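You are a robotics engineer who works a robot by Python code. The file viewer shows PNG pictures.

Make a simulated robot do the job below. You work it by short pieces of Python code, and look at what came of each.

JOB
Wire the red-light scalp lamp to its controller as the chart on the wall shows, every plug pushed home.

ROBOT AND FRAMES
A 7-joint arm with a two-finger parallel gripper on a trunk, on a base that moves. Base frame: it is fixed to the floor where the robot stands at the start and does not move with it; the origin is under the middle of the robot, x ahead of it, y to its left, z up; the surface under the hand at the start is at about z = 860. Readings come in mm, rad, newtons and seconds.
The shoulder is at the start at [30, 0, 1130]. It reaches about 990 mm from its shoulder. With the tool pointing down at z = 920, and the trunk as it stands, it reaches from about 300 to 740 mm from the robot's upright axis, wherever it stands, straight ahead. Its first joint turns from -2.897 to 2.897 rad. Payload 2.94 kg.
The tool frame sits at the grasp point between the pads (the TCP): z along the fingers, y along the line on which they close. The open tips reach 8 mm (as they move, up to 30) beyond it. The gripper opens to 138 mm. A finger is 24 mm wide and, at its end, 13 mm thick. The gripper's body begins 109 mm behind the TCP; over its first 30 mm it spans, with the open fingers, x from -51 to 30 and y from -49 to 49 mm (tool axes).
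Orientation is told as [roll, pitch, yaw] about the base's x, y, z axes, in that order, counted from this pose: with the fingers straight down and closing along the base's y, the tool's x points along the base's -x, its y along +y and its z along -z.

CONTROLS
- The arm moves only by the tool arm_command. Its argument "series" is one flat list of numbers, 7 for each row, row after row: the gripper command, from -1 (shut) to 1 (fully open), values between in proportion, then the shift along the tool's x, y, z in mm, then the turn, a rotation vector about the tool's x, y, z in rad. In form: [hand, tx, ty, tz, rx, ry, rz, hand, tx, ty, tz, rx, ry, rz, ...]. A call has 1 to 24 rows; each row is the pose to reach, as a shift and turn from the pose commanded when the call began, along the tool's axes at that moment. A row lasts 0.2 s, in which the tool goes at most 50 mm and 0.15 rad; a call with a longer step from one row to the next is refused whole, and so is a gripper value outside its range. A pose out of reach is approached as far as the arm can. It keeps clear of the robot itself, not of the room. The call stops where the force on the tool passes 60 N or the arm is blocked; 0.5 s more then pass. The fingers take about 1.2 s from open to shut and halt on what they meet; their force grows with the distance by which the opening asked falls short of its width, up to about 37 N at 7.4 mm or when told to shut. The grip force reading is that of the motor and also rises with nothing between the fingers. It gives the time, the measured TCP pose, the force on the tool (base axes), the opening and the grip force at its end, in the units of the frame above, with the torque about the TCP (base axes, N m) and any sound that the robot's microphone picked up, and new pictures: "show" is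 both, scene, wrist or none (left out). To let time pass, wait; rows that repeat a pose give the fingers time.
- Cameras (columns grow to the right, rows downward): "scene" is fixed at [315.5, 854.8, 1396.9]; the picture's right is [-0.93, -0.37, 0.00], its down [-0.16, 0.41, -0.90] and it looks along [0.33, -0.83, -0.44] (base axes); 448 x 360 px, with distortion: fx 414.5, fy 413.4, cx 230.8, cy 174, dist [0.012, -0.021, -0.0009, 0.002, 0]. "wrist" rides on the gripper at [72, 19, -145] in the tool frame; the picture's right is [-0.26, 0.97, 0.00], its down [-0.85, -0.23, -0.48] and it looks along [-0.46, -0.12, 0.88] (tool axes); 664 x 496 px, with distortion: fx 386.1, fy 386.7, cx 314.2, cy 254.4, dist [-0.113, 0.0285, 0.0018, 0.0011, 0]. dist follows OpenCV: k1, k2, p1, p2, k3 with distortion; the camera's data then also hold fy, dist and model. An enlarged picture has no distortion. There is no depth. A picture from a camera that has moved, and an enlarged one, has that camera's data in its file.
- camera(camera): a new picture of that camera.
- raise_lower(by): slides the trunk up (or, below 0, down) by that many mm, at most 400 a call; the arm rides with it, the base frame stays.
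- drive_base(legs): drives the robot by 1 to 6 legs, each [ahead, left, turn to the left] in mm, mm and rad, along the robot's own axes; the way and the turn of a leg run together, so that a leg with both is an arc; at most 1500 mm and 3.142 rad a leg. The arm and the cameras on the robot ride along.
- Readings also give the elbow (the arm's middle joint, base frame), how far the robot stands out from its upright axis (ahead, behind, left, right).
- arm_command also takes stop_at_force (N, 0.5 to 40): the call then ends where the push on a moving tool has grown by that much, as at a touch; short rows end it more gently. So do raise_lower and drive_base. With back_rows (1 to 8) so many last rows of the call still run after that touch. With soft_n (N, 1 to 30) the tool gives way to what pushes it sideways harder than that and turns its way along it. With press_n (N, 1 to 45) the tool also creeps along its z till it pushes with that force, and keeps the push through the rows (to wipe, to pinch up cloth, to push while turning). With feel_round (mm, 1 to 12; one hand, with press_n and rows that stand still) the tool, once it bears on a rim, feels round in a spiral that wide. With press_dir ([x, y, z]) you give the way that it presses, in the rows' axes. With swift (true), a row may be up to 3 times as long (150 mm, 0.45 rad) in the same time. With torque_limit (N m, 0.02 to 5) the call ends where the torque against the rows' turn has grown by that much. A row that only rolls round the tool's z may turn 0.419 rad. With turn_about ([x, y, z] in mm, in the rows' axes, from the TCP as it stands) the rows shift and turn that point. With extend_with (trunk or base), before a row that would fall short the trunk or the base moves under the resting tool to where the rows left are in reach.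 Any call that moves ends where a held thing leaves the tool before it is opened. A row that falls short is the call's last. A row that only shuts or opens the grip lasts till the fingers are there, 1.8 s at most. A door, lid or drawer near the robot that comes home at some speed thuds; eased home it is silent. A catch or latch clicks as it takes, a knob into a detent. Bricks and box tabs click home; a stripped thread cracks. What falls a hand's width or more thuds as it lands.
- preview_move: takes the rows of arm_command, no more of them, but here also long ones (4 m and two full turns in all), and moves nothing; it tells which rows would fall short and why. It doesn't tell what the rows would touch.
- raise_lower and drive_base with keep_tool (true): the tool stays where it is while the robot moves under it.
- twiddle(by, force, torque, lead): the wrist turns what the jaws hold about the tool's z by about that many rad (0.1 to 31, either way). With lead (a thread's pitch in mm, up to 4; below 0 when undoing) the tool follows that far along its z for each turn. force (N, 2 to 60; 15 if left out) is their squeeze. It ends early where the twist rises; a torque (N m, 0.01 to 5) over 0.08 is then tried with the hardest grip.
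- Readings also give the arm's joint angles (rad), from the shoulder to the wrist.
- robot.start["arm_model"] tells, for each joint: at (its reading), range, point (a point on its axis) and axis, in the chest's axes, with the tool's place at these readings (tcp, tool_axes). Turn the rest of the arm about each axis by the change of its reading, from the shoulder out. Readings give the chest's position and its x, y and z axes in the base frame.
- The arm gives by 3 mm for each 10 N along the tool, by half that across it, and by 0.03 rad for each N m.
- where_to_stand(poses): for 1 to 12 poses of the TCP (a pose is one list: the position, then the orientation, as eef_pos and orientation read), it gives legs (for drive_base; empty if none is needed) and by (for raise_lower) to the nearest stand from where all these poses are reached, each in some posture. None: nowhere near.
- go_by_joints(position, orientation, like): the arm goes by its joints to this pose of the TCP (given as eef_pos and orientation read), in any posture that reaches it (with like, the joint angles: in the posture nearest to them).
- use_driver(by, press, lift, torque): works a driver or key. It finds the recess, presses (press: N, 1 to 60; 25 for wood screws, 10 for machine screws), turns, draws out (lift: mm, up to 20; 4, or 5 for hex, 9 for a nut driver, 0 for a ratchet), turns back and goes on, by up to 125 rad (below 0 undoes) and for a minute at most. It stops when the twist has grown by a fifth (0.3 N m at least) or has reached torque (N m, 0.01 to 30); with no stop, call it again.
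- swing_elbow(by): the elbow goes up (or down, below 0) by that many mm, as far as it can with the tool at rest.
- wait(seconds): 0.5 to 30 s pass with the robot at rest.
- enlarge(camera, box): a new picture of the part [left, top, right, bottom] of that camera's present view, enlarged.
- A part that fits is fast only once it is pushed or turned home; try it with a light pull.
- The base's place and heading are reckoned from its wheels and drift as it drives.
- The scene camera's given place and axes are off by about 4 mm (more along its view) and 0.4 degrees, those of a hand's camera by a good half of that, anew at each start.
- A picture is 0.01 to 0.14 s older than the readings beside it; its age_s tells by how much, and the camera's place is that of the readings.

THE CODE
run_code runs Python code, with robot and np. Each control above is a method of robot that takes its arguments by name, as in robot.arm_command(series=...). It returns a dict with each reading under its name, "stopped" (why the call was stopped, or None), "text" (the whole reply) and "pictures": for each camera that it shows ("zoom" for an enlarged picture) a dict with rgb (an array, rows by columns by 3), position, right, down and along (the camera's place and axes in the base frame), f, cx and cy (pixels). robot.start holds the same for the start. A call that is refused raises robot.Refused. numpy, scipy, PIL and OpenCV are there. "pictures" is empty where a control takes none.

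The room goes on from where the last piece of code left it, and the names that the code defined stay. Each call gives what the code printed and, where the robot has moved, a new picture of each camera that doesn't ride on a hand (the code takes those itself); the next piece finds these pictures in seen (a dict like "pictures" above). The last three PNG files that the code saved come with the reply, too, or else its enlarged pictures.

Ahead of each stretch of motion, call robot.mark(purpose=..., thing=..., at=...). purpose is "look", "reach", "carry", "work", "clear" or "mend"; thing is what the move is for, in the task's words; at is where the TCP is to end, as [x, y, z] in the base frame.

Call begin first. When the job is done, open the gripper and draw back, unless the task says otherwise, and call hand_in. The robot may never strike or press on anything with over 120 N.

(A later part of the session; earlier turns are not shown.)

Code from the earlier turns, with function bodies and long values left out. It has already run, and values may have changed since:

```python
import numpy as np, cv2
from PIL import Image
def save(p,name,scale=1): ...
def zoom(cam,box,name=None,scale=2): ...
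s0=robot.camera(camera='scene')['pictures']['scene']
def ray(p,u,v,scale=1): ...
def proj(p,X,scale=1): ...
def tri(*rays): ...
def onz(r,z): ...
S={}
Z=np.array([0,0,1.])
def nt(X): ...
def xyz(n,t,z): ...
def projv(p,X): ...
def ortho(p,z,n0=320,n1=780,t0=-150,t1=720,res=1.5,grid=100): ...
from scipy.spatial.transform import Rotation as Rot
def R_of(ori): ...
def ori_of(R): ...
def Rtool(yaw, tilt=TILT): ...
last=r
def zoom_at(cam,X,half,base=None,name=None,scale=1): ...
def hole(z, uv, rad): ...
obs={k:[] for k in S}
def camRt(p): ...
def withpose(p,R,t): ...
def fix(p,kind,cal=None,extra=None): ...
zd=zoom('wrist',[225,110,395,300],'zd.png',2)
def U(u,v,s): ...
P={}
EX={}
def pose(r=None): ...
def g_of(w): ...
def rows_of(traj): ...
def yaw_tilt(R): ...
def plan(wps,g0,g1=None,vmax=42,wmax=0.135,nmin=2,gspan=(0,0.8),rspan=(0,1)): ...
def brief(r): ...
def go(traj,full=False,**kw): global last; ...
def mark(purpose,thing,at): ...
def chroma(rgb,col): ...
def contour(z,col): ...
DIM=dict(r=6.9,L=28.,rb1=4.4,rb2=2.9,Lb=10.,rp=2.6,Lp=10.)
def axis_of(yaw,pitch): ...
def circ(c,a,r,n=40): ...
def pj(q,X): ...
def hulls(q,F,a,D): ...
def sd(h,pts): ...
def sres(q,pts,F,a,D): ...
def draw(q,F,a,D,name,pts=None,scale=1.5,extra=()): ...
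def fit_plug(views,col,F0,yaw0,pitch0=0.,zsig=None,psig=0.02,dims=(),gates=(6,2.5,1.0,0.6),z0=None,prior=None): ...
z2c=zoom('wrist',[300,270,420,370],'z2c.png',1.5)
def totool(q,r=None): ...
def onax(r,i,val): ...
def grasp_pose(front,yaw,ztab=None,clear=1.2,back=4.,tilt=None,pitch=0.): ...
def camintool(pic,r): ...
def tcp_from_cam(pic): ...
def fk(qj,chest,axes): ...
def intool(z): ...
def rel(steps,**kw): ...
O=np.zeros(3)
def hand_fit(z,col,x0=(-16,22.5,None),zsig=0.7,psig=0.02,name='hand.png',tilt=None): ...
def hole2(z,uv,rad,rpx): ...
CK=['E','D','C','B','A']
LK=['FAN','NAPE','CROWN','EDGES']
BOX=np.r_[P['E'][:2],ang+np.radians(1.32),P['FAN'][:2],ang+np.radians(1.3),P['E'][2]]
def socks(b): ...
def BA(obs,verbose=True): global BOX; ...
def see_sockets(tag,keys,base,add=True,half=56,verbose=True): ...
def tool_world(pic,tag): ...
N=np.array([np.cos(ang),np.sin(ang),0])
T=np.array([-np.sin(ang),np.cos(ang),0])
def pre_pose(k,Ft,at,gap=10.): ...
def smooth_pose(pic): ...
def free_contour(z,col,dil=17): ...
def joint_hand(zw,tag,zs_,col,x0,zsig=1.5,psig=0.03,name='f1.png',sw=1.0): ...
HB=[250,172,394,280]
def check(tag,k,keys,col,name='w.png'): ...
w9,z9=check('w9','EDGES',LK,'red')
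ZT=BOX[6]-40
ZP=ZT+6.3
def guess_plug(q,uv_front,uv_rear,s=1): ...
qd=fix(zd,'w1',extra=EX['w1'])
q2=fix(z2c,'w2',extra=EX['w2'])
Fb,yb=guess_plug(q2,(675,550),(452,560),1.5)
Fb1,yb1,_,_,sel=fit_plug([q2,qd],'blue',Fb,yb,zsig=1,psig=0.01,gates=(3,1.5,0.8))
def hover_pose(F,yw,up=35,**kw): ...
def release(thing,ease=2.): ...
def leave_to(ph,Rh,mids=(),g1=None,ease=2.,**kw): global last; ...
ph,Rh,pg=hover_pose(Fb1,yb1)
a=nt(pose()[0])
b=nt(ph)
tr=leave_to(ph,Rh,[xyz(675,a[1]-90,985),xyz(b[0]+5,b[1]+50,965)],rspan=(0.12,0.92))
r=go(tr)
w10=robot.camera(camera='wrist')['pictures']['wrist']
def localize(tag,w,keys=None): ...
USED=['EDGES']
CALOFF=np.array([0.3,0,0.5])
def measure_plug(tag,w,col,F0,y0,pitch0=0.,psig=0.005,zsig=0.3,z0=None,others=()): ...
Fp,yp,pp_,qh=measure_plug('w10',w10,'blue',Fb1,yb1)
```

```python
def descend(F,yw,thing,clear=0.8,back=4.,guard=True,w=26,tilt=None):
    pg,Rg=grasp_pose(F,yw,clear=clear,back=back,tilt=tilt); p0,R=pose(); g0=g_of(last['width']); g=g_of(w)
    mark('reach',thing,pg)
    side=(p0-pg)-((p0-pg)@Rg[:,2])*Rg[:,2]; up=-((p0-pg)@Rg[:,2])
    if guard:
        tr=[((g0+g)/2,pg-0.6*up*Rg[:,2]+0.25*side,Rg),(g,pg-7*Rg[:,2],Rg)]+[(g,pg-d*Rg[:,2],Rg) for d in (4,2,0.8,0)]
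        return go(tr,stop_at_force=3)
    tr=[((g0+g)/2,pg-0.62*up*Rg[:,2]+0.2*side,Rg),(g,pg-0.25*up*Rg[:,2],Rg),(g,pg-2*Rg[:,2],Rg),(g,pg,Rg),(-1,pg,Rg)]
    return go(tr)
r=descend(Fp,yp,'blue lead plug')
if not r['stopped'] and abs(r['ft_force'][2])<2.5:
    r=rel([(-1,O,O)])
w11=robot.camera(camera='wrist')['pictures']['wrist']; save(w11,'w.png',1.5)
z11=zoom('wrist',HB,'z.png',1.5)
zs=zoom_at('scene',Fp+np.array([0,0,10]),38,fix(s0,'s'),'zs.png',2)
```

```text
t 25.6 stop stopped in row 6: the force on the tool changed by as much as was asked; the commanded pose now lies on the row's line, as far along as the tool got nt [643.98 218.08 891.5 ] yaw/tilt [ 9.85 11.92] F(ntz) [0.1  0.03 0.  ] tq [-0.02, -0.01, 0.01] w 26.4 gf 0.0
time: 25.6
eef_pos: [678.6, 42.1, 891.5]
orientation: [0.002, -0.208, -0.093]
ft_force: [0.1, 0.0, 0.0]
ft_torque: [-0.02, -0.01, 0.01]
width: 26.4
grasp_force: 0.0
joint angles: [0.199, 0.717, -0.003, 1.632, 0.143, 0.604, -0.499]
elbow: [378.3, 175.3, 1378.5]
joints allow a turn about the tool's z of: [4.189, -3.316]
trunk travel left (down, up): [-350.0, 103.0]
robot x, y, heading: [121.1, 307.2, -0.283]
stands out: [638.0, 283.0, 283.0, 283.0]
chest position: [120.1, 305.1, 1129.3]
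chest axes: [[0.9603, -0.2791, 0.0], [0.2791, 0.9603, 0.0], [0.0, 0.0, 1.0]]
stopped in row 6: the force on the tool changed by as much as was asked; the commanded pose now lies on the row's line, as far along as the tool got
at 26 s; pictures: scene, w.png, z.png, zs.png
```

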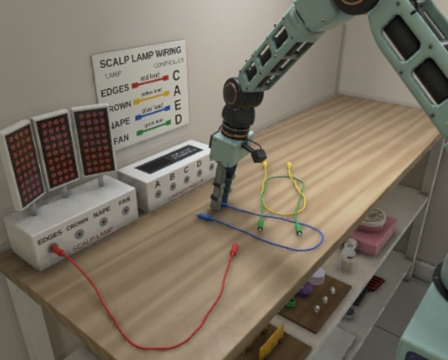

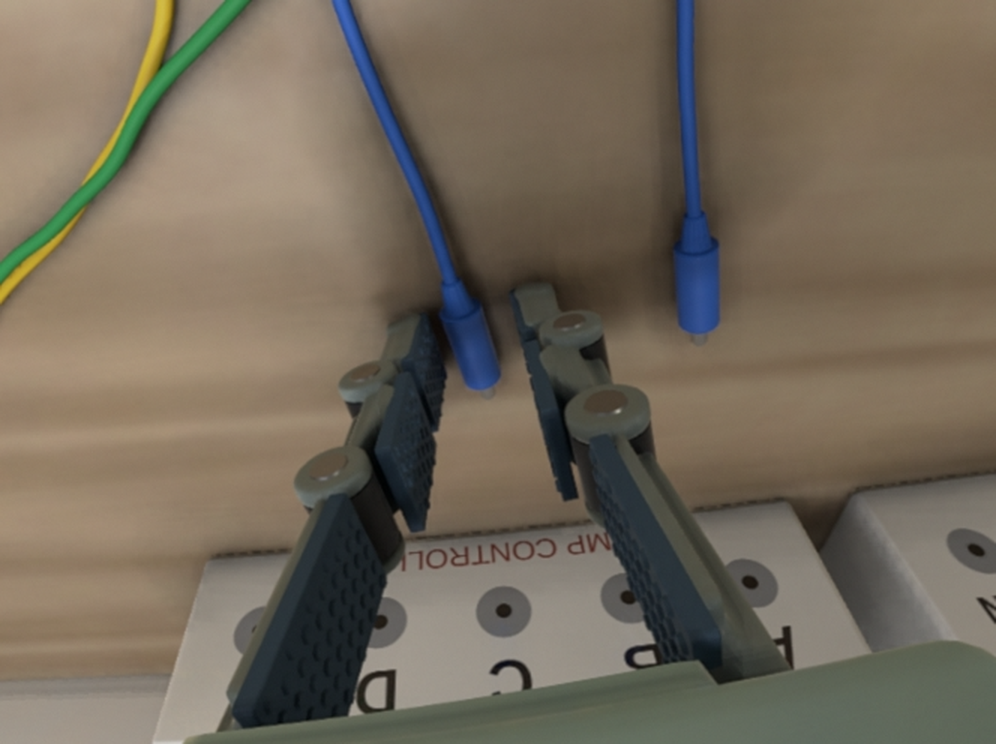

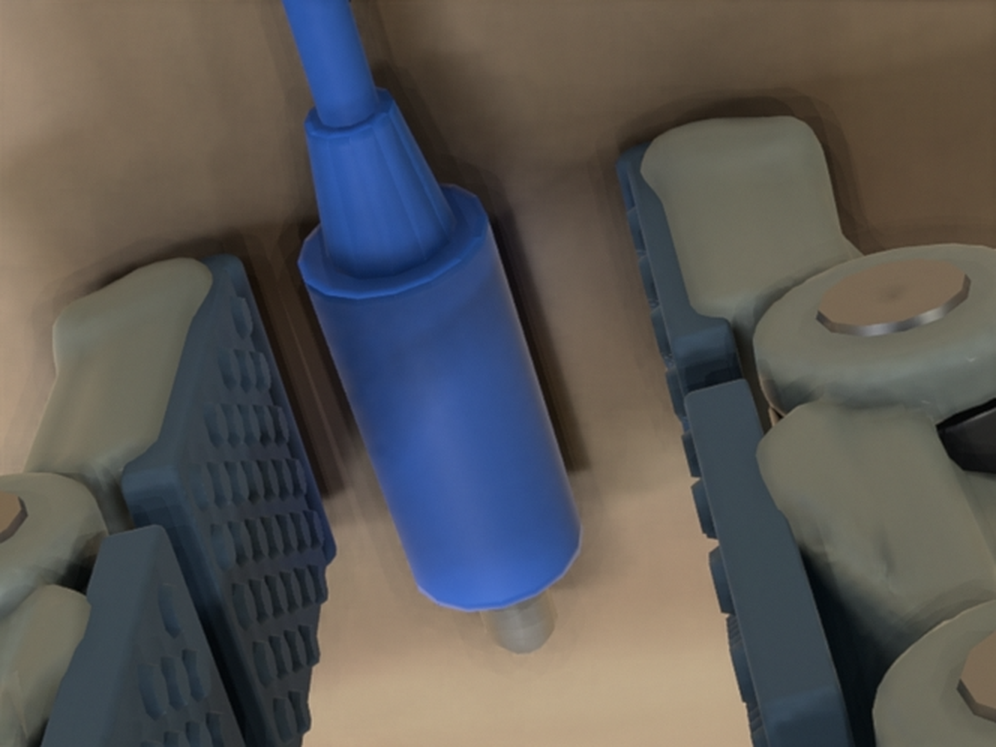

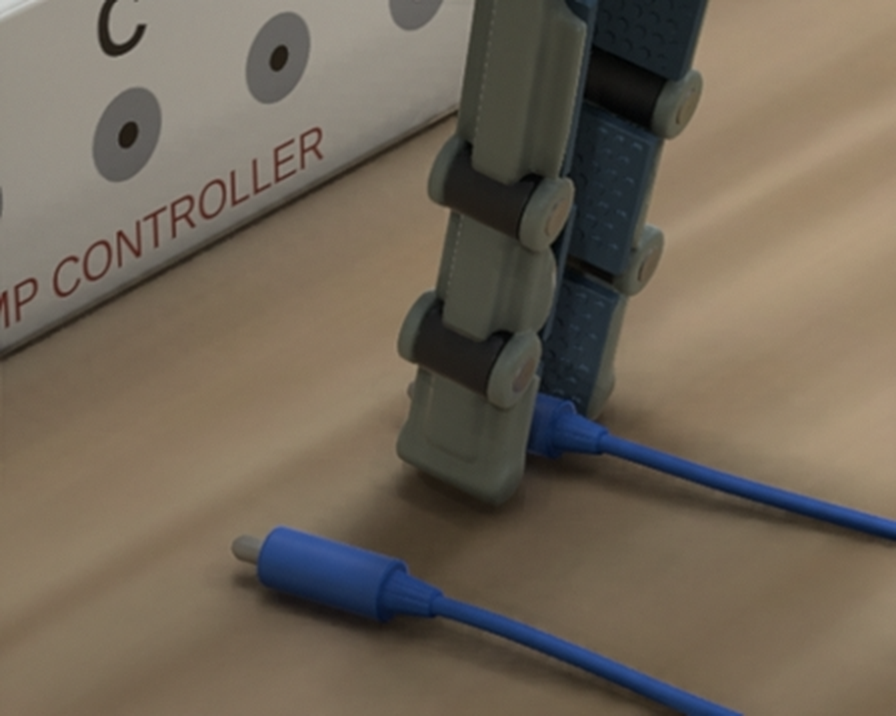

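```python
pt_,Rt=localize('w11',w11)
Fp,yp,pp_,qh=measure_plug('w11',w11,'blue',Fp,yp)
loc=Rt.T@(Fp-pt_); print('plug front in tool',loc)
d=loc[1]*Rt[:,1]+0.2*Z
mark('reach','blue lead plug',pt_+d)
r=rel([(g_of(20),d,O),(-1,d,O)])
w12=robot.camera(camera='wrist')['pictures']['wrist']
z12=zoom('wrist',HB,'z.png',1.5)
pt_,Rt=localize('w12',w12)
print('plug front in tool',Rt.T@(Fp-pt_))
```

```text
sockets ['A', 'C', 'FAN'] tool [644.94 219.18 891.27] eef diff [-0.96 -1.09  0.23] cam diff [-0.45 -0.64  0.59]
fit [665.09 220.03 870.6 ] yaw 9.62 pitch 0.15 {} rms [0.304] [273]
plug front in tool [-15.25  -2.57  24.39]
t 26.4 stop None nt [643.86 216.6  892.7 ] yaw/tilt [ 9.85 11.92] F(ntz) [-0.88  0.59  1.  ] tq [0.04, 0.0, -0.02] w 12.9 gf 36.6
sockets ['A', 'C', 'E'] tool [645.53 216.89 891.67] eef diff [-1.67 -0.29  1.03] cam diff [ 0.47 -0.47 -0.76]
plug front in tool [-15.03  -0.24  24.7 ]
at 26 s; pictures: scene, f1.png, z.png, socks.png
```

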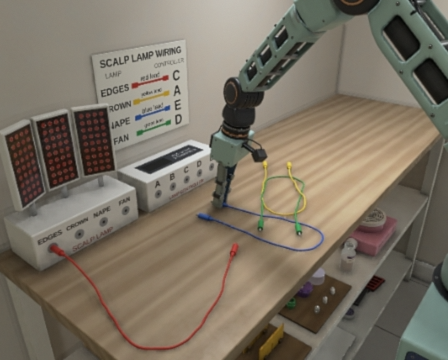

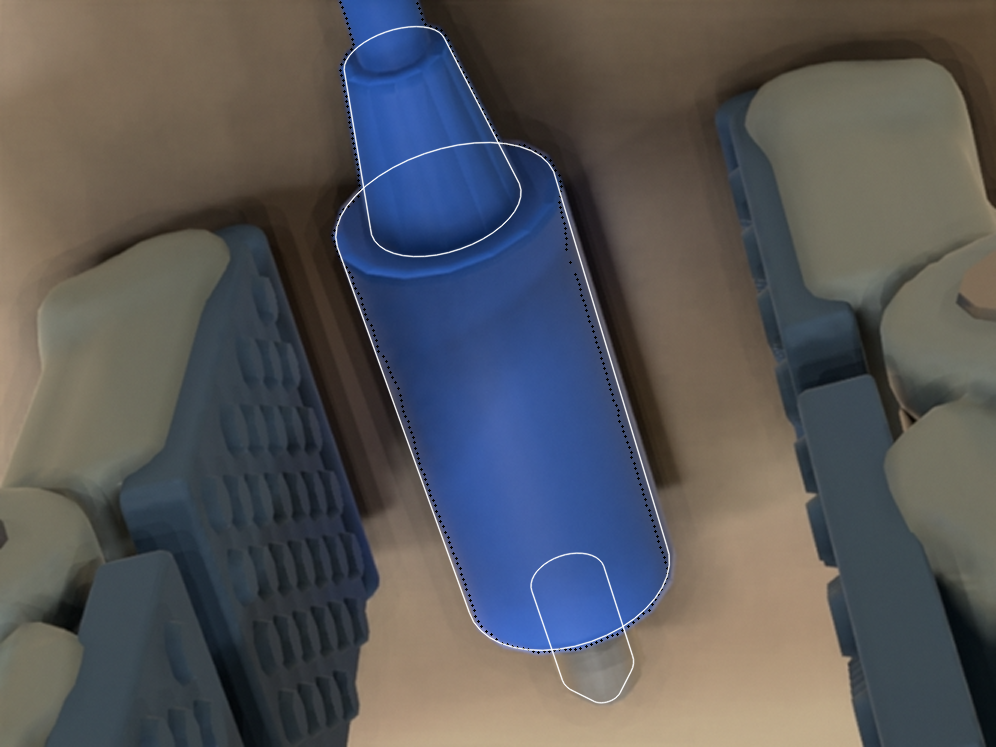

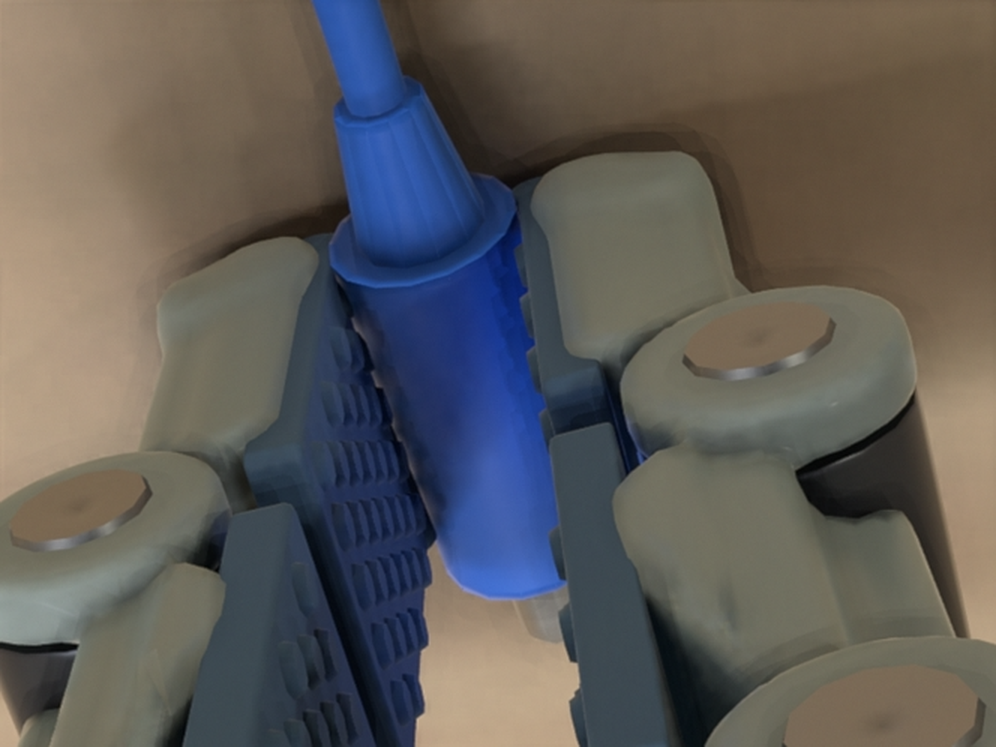

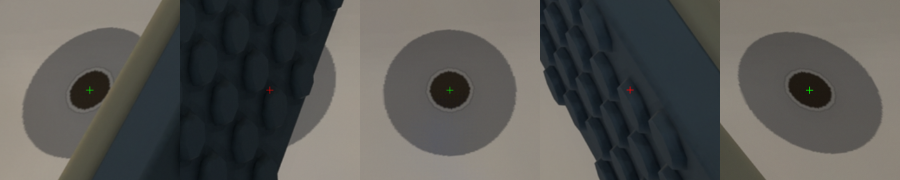

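```python
def held_from_table(F,pitch,p,R):
    Ft=R.T@(F-p); Ft[1]=0.1
    yw_,tl=yaw_tilt(R); a=tl-pitch
    return Ft,np.array([-np.cos(a),0,np.sin(a)])
Fp=onz(ray(qh,*proj(qh,Fp)),BOX[6]-33.75)
Ft,at=held_from_table(Fp,0,pt_,Rt); print(Ft,at)
def carry(k,thing,mids,gap=8.,**kw):
    pp,Rp=pre_pose(k,Ft,at,gap); a=nt(pose()[0]); b=nt(pp)
    kw={**dict(vmax=32,wmax=0.12,rspan=(0.08,0.9)),**kw}
    tr=plan([xyz(*m) for m in mids(a,b)]+[(pp,Rp)],-1,**kw)
    t=robot.preview_move(series=rows_of(tr))['text']; print(len(tr),t,'aim',nt(pp))
    assert 'every row is in reach' in t
    mark('carry',thing,pp); return go(tr)
def at_socket(tag,k,zprev,col):
    w=robot.camera(camera='wrist')['pictures']['wrist']
    p,R=localize(tag,w); z=zoom('wrist',HB)
    tip=p+R@(Ft+at*DIM['Lp']); print('tip - socket',nt(tip-P[k]),'axis',np.degrees(nt(R@at)[1:]))
    a=draw(intool(zprev),Ft,at,DIM,None,scale=1.3)[:,220:640]; b=draw(intool(z),Ft,at,DIM,None,scale=1.3,extra=[R.T@(P[k]-p)])[:,220:640]
    zs=zoom_at('scene',P[k]-22*N,38,fix(s0,'s'))
    c=draw(fix(zs,'s'),p+R@Ft,R@at,DIM,None,scale=3,extra=[P[k]]); c=cv2.getRectSubPix(c,(640,a.shape[0]),tuple(map(float,proj(fix(zs,'s'),P[k]-28*N,3))))
    Image.fromarray(np.hstack([a,b,c])).save('f1.png'); save(w,'w.png',1.2)
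    return w,z,zs,tip
r=carry('E','blue lead plug to E',lambda a,b:[(a[0]+3,a[1]-3,a[2]+16),(b[0]-28,b[1]+28,b[2]+6),(b[0]-8,b[1]+3,b[2]+1)])
w13,z13,zs,tip=at_socket('w13','E',z12,'blue')
```

```text
[-15.21   0.1   25.05] [-0.98  0.    0.21]
6 every row is in reach aim [721.18 118.92 925.42]
t 28.1 stop None nt [719.47 117.63 925.7 ] yaw/tilt [-0.04 11.8 ] F(ntz) [-0.75  0.11 -0.3 ] tq [-0.01, 0.02, -0.03] w 12.9 gf 36.7
sockets ['B', 'C', 'D'] tool [720.49 117.47 925.71] eef diff [-1.02  0.16 -0.01] cam diff [-0.88  0.69  0.52]
tip - socket [-8.51 -1.59  0.25] axis [ 0.   -0.13]
at 28 s; pictures: scene, socks.png, f1.png, w.png
```

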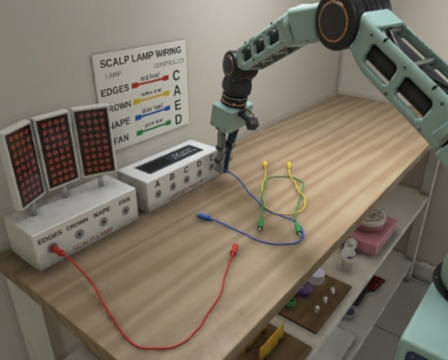

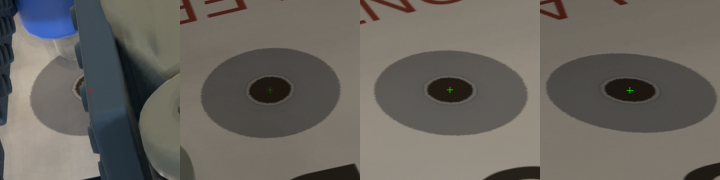

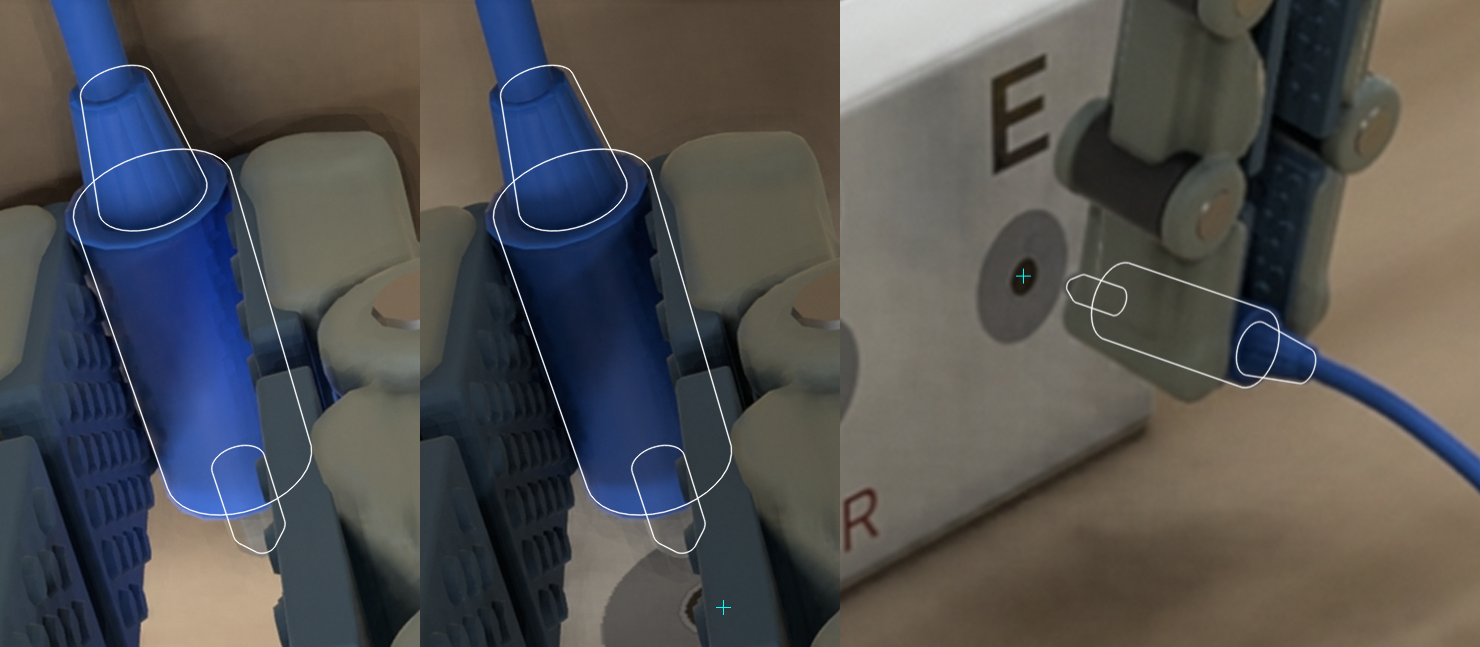

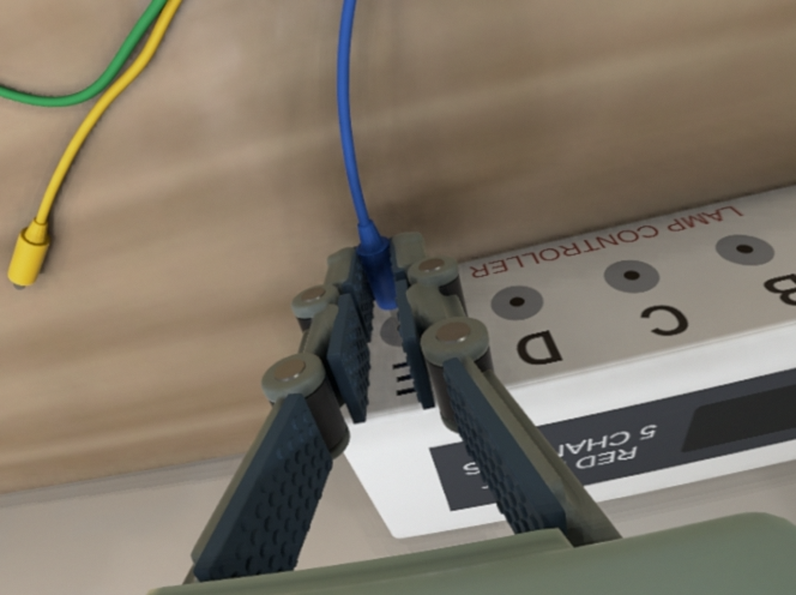

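```python
def feed(k,thing,tip,frac=0.6,depth=4.5,corr=None):
    e=nt(tip-P[k]); c=-(e[1]*T*frac+e[2]*Z*0.8) if corr is None else corr; gap=-e[0]
    ds=[gap*0.4,gap-2,gap+0.3,gap+2.5,gap+depth]
    mark('work',thing,pose()[0]+c+(gap+DIM['Lp'])*N)
    return rel([(-1,c*(0.8 if i==0 else 1)+d*N,O) for i,d in enumerate(ds)],stop_at_force=7)
def depth(tag,k,pic=True):
    w=robot.camera(camera='wrist')['pictures']['wrist']; p,R=localize(tag,w)
    e=nt(p+R@Ft-P[k]); print('front - socket',e)
    if pic:
        z=zoom('wrist',HB); draw(intool(z),Ft,at,DIM,'w.png',extra=[R.T@(P[k]-p)],scale=1.2)
    return e,w
def press(n=20,rows=6):
    p,R=pose(); r=rel([(-1,O,O)]*rows,press_n=n,press_dir=[float(x) for x in R.T@N])
    print([l for l in r['text'].split('\n') if 'heard' in l]); return r
def pull(thing,n=4,rows=7):
    p,R=pose(); mark('work',thing+', light pull',p)
    r=rel([(-1,O,O)]*rows,press_n=n,press_dir=[float(x) for x in R.T@-N])
    print([l for l in r['text'].split('\n') if 'heard' in l]); return r
r=feed('E','blue lead plug into E',tip)
e,w=depth('w14','E')
if e[0]>-8 and not r['stopped']:
    r=press(); e,w=depth('w15','E')
```

```text
t 29.5 stop None nt [731.37 118.47 925.8 ] yaw/tilt [-0.04 11.63] F(ntz) [-5.86  0.59  0.5 ] tq [0.04, 0.12, 0.03] w 12.7 gf 36.3
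sockets ['B', 'C', 'D'] tool [732.04 118.94 925.39] eef diff [-0.67 -0.47  0.41] cam diff [ 0.44 -0.45  0.31]
front - socket [-6.63 -0.07 -0.13]
t 30.8 stop None nt [737.19 118.39 926.2 ] yaw/tilt [-0.01 10.89] F(ntz) [-17.89   1.78   2.6 ] tq [0.17, 0.34, -0.01] w 12.7 gf 36.8
['heard: snap']
sockets ['C', 'D'] tool [738.71 118.93 926.1 ] eef diff [-1.52 -0.54  0.1 ] cam diff [-0.6  -0.2   1.22]
front - socket [-0.21 -0.11  0.2 ]
at 31 s; pictures: scene, socks.png, w.png
```

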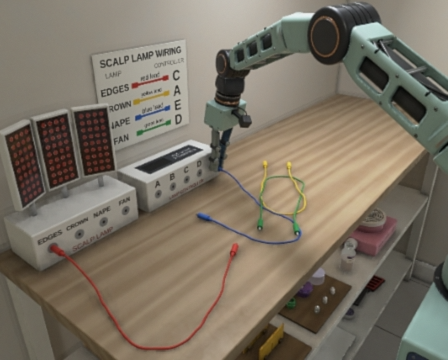

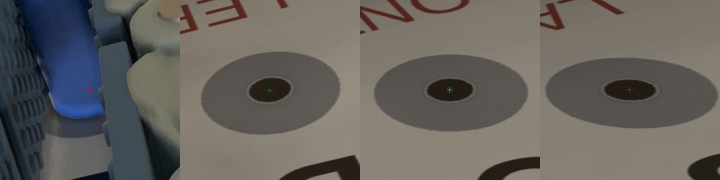

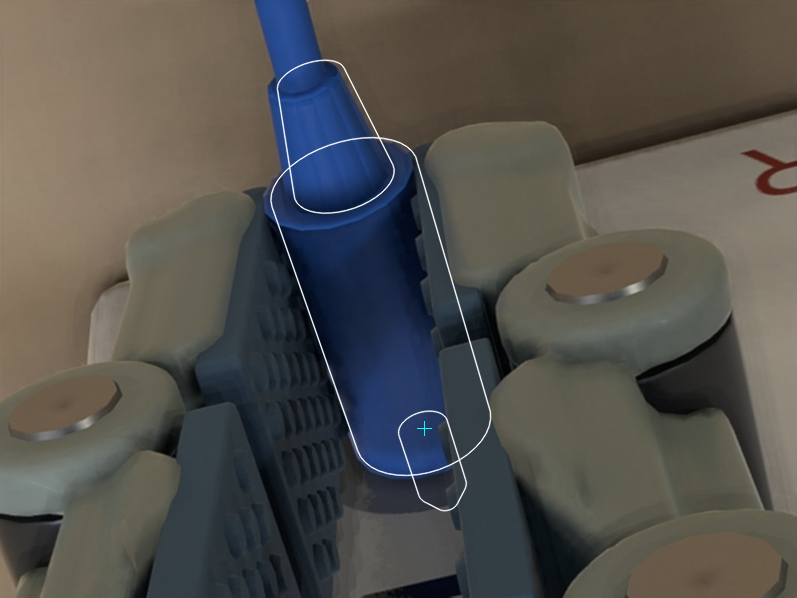

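```python
r=pull('blue lead plug in E'); e,w16=depth('w16','E',False)
USED.append('E')
zs=zoom('scene',[185,150,325,262],'zs.png',2)
Image.fromarray(ortho(fix(robot.camera(camera='scene')['pictures']['scene'],'s'),868)).save('o2.png')
```

```text
t 32.4 stop None nt [737.14 118.58 924.3 ] yaw/tilt [ 0.01 12.49] F(ntz) [ 4.87 -1.17 -0.4 ] tq [-0.05, -0.12, -0.08] w 12.7 gf 37.2
[]
sockets ['B', 'C', 'D'] tool [737.55 119.15 925.17] eef diff [-0.41 -0.57 -0.87] cam diff [-0.36 -0.89  1.14]
front - socket [-0.69  0.08 -0.19]
at 32 s; pictures: scene, socks.png, zs.png, o2.png
```

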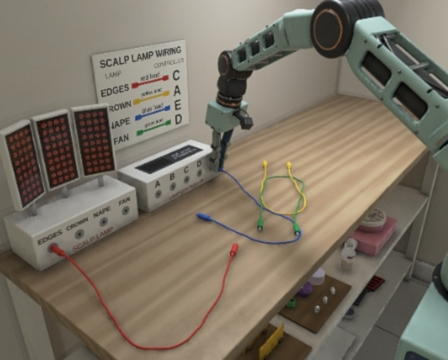

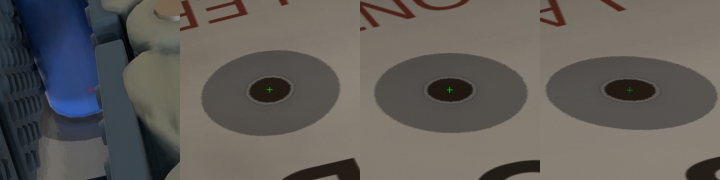

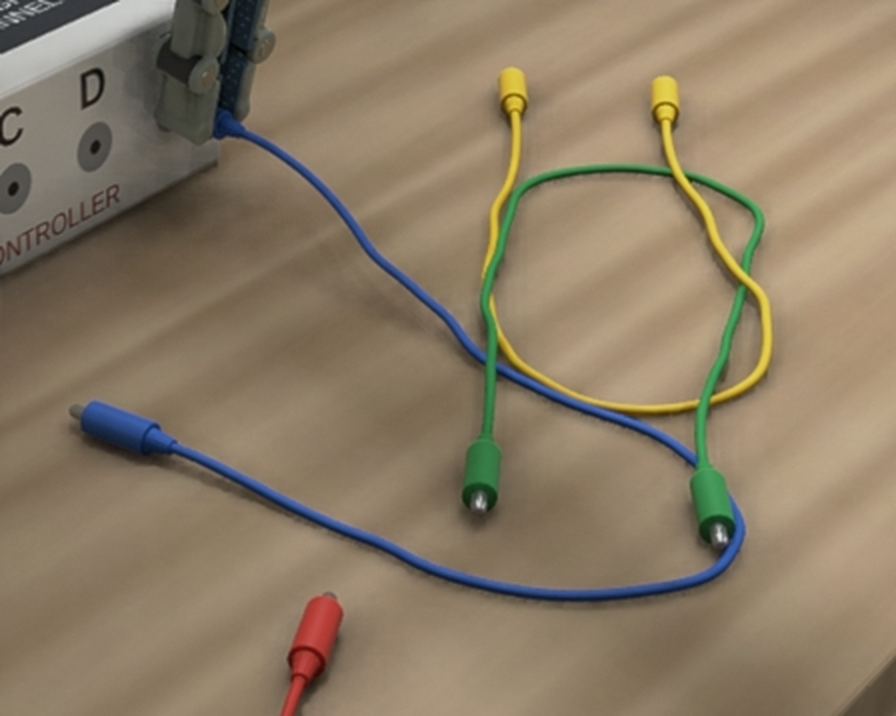

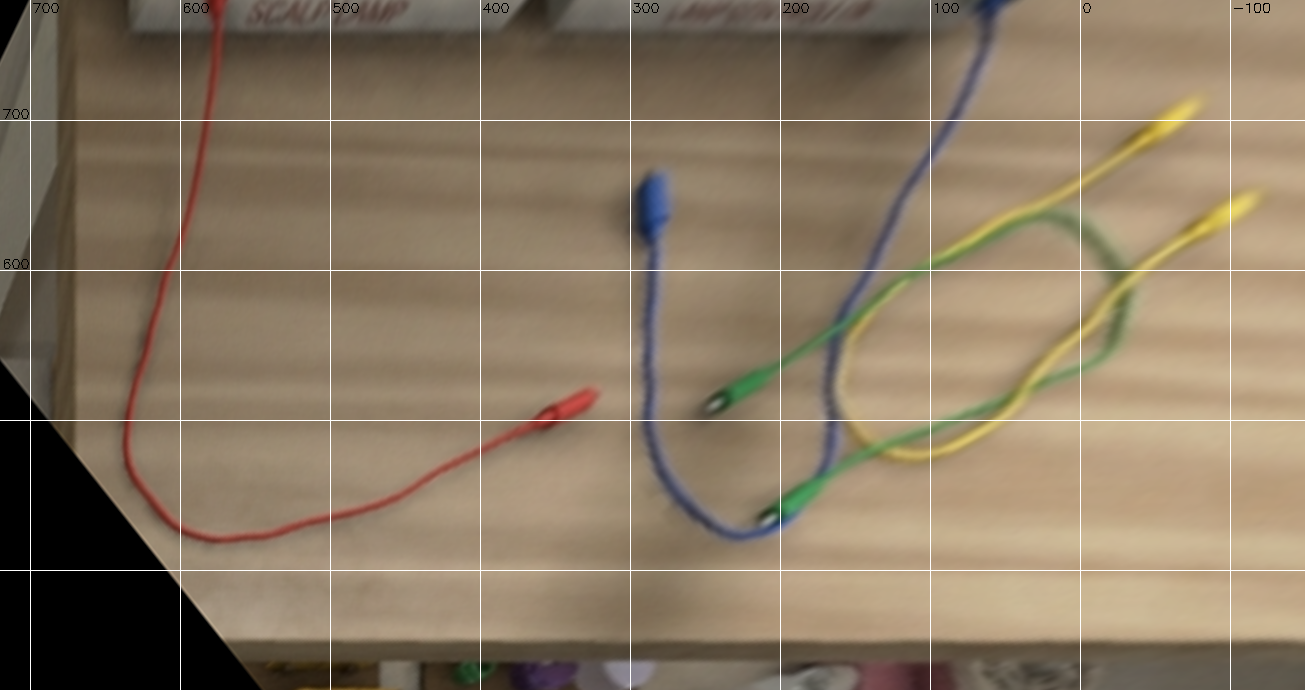

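```python
qd=fix(zd,'w1',extra=EX['w1']); qs=fix(zs,'s')
Fg,yg=guess_plug(qd,(694,400),(619,480),2)
Fg2,yg2,pg2,_,sel=fit_plug([qd,qs],'green',Fg,yg,zsig=0.5,psig=0.05,gates=(4,2,1))
LT=24.1   # from the touch on the bench
def hover_pose(F,yw,up=35,**kw):
    pg,Rg=grasp_pose(F,yw,clear=0.8,back=4.,**kw); return pg-up*Rg[:,2],Rg,pg
ph,Rh,pg=hover_pose(Fg2,yg2); print(nt(ph),nt(pg))
last['eef_pos']=list(pose()[0]-1.5*N)
a=nt(pose()[0]); b=nt(ph)
tr=leave_to(ph,Rh,[xyz(670,a[1]+15,980),xyz(b[0]+25,b[1]-20,962)],rspan=(0.14,0.92),ease=1.5)
print(len(tr),robot.preview_move(series=rows_of(tr))['text'])
mark('reach','green lead plug',pg)
r=go(tr)
w17=robot.camera(camera='wrist')['pictures']['wrist']; save(w17,'w.png',1.5)
localize('w17',w17)
Fp,yp,pp_,qh=measure_plug('w17',w17,'green',Fg2,yg2,psig=0.05,others=[qs,qd])
zg1=zoom_at('wrist',xyz(440,195,871),70,fix(w17,'w17'),'z.png',1.5)
```

```text
fit [507.13 246.21 868.86] yaw 121.09 pitch -4.2 {} rms [0.462, 0.47] [299, 94]
[521.6  222.2  925.52] [517.84 228.44 891.28]
22 every row is in reach
t 37.4 stop None nt [521.06 220.94 927.9 ] yaw/tilt [121.05  12.38] F(ntz) [-0.74  0.42  1.  ] tq [0.02, 0.01, -0.04] w 31.3 gf 0.1
sockets [] tool [519.62 221.85 927.85] eef diff [ 1.43 -0.91  0.05] cam diff [0.35 0.16 0.3 ]
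fit [508.51 243.83 869.78] yaw 121.58 pitch 2.88 {} rms [0.15, 0.256, 0.391] [286, 68, 197]
at 37 s; pictures: scene, w.png, f1.png, z.png
```

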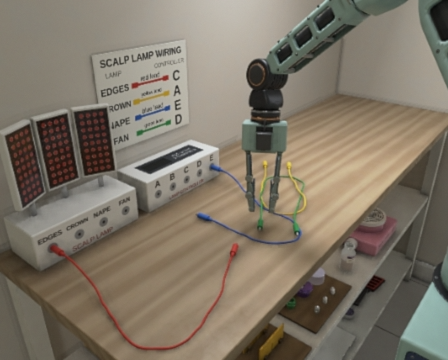

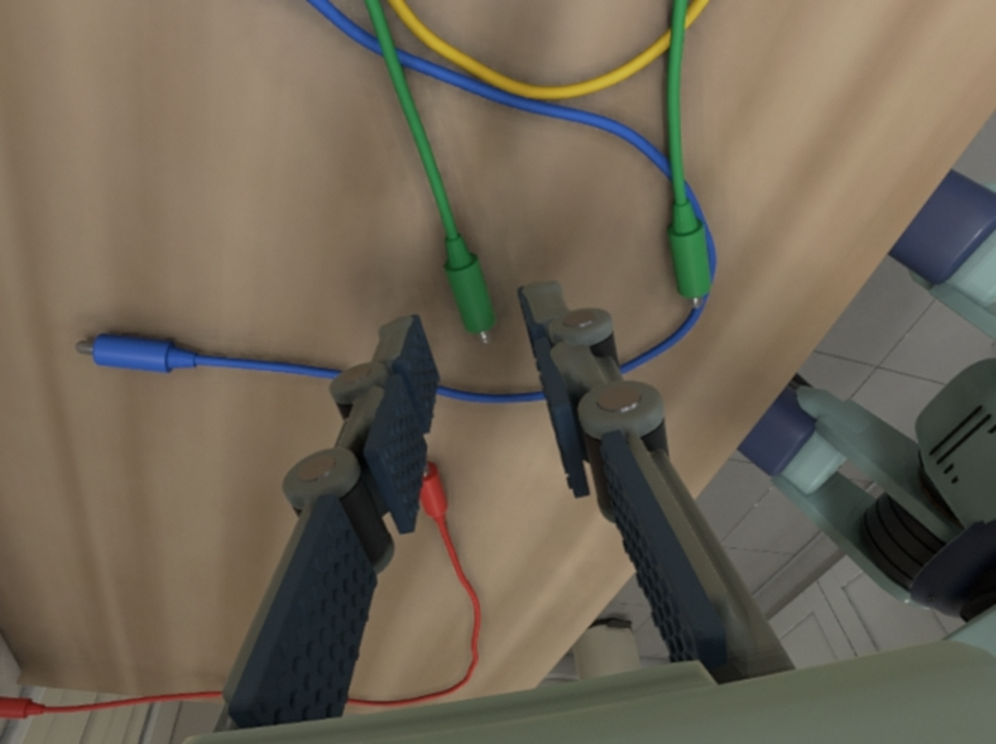

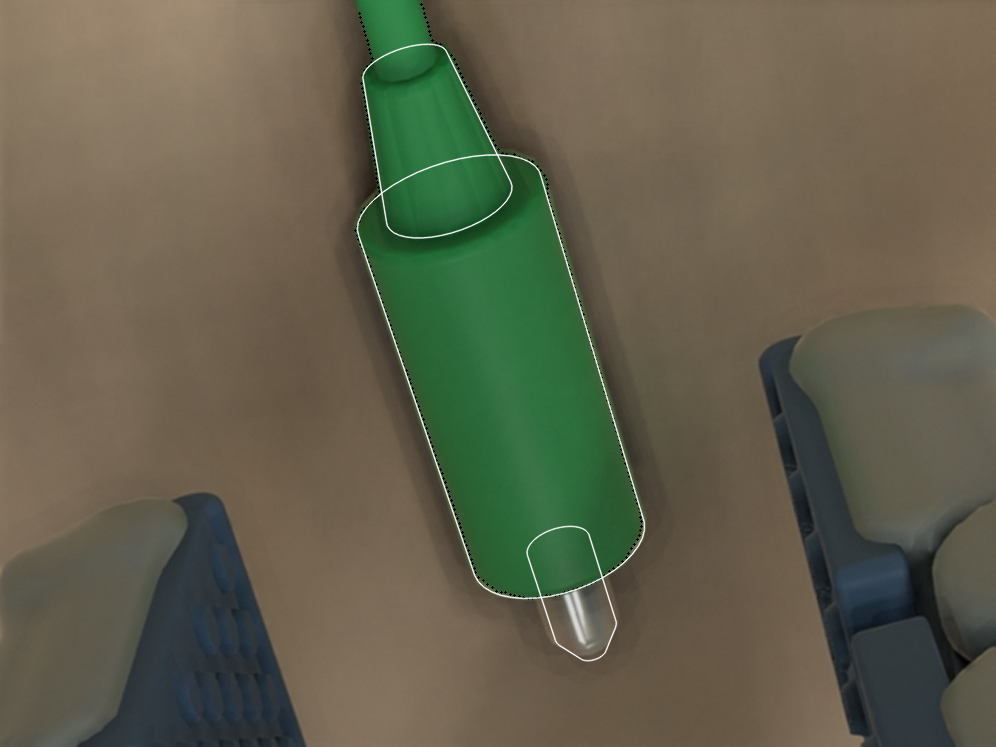

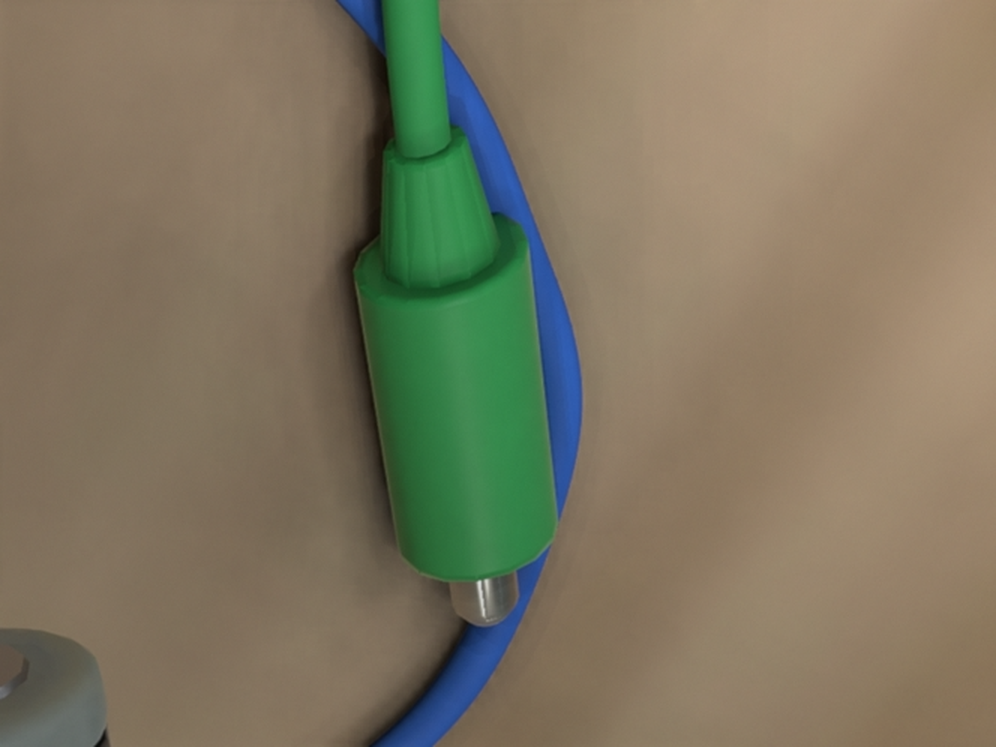

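```python
ZP=BOX[6]-33.75; ZT=ZP-6.3
Fp,yp,pp_,qh=measure_plug('w17',w17,'green',Fp,yp,psig=0.003,zsig=0.1)
r=descend(Fp,yp,'green lead plug',clear=1.0,guard=False)
def after_grasp(tag,col):
    w=robot.camera(camera='wrist')['pictures']['wrist']; z=zoom('wrist',HB); p,R=localize(tag,w)
    return w,z,p,R
w18,z18,pt_,Rt=after_grasp('w18','green')
Ft,at=held_from_table(Fp,0,pt_,Rt); print(Rt.T@(Fp-pt_))
Ft2,at2=hand_fit(z18,'green',(Ft[0],Ft[2],None),zsig=0.1,psig=0.003)
zg1b=zoom_at('wrist',xyz(440,195,871),70,fix(w18,'w18'),'z.png',1.2)
```

```text
fit [508.93 242.94 870.47] yaw 121.25 pitch 0.03 {} rms [0.15] [254]
t 39.2 stop None nt [518.45 225.21 891.  ] yaw/tilt [121.11  11.86] F(ntz) [ 0.12 -0.07 -1.5 ] tq [-0.01, 0.01, -0.01] w 12.8 gf 37.4
sockets [] tool [516.47 225.61 892.28] eef diff [ 1.98 -0.4  -1.28] cam diff [0.35 0.16 0.31]
[-14.56  -1.6   25.01]
in hand [-15.7    0.36  24.97] pitch 11.918290342213323 yaw 1.6101486042975248 rms 0.1834245364804419 331
at 39 s; pictures: scene, f1.png, hand.png, z.png
```

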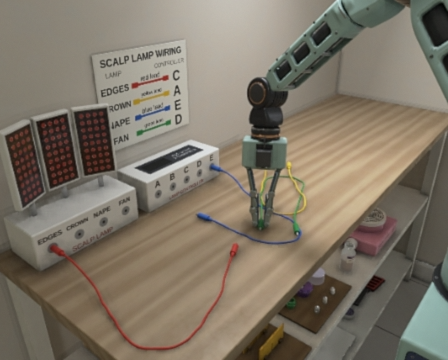

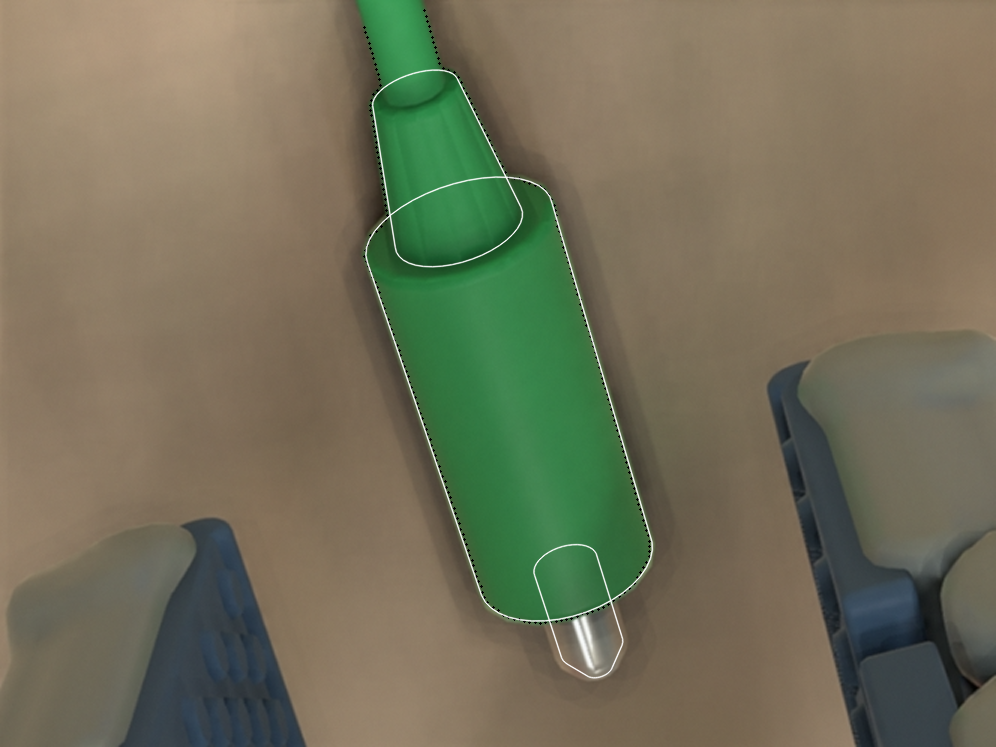

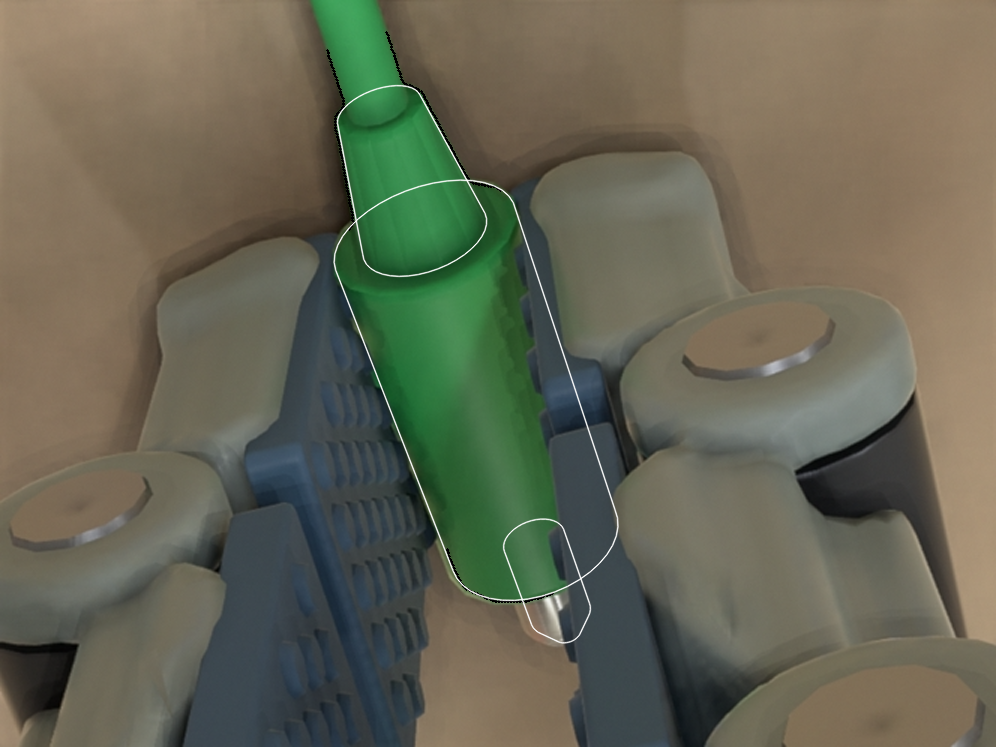

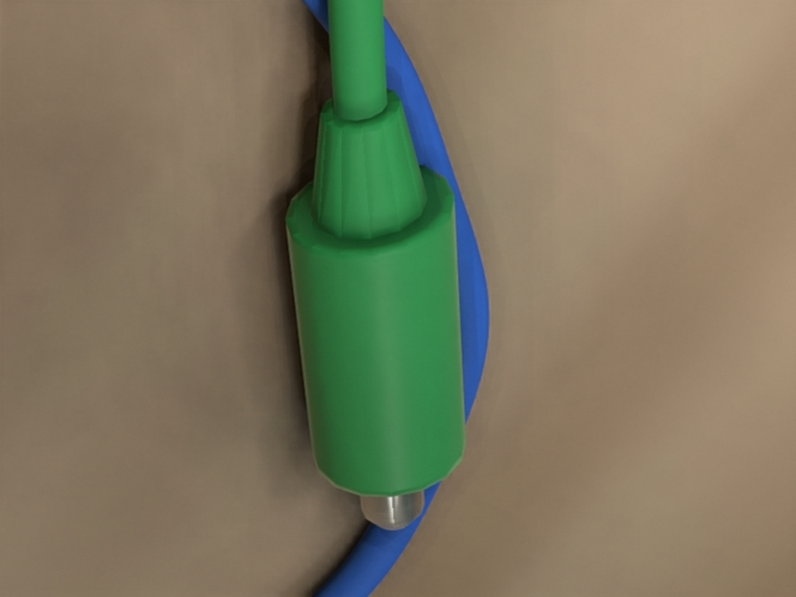

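```python
Ft=np.array([Ft2[0],-0.1,Ft2[2]])
r=carry('D','green lead plug to D',lambda a,b:[(a[0]+3,a[1],a[2]+22),(a[0]+70,a[1]-8,948),(b[0]-45,b[1]+10,b[2]+10),(b[0]-10,b[1]+0.5,b[2]+1)],wmax=0.135,rspan=(0.07,0.86))
w19,z19,zs,tip=at_socket('w19','D',z18,'green')
```

```text
19 every row is in reach aim [720.5  169.19 925.37]
t 43.5 stop None nt [721.78 168.4  924.  ] yaw/tilt [ 0.38 12.2 ] F(ntz) [ 0.81  0.84 -0.1 ] tq [0.0, 0.01, 0.01] w 12.3 gf 37.0
sockets ['A', 'B', 'C'] tool [721.85 169.38 924.99] eef diff [-0.07 -0.98 -0.99] cam diff [ 0.96 -0.85  0.01]
tip - socket [-6.7   0.35 -0.31] axis [0.33 0.16]
at 43 s; pictures: scene, socks.png, f1.png, w.png
```

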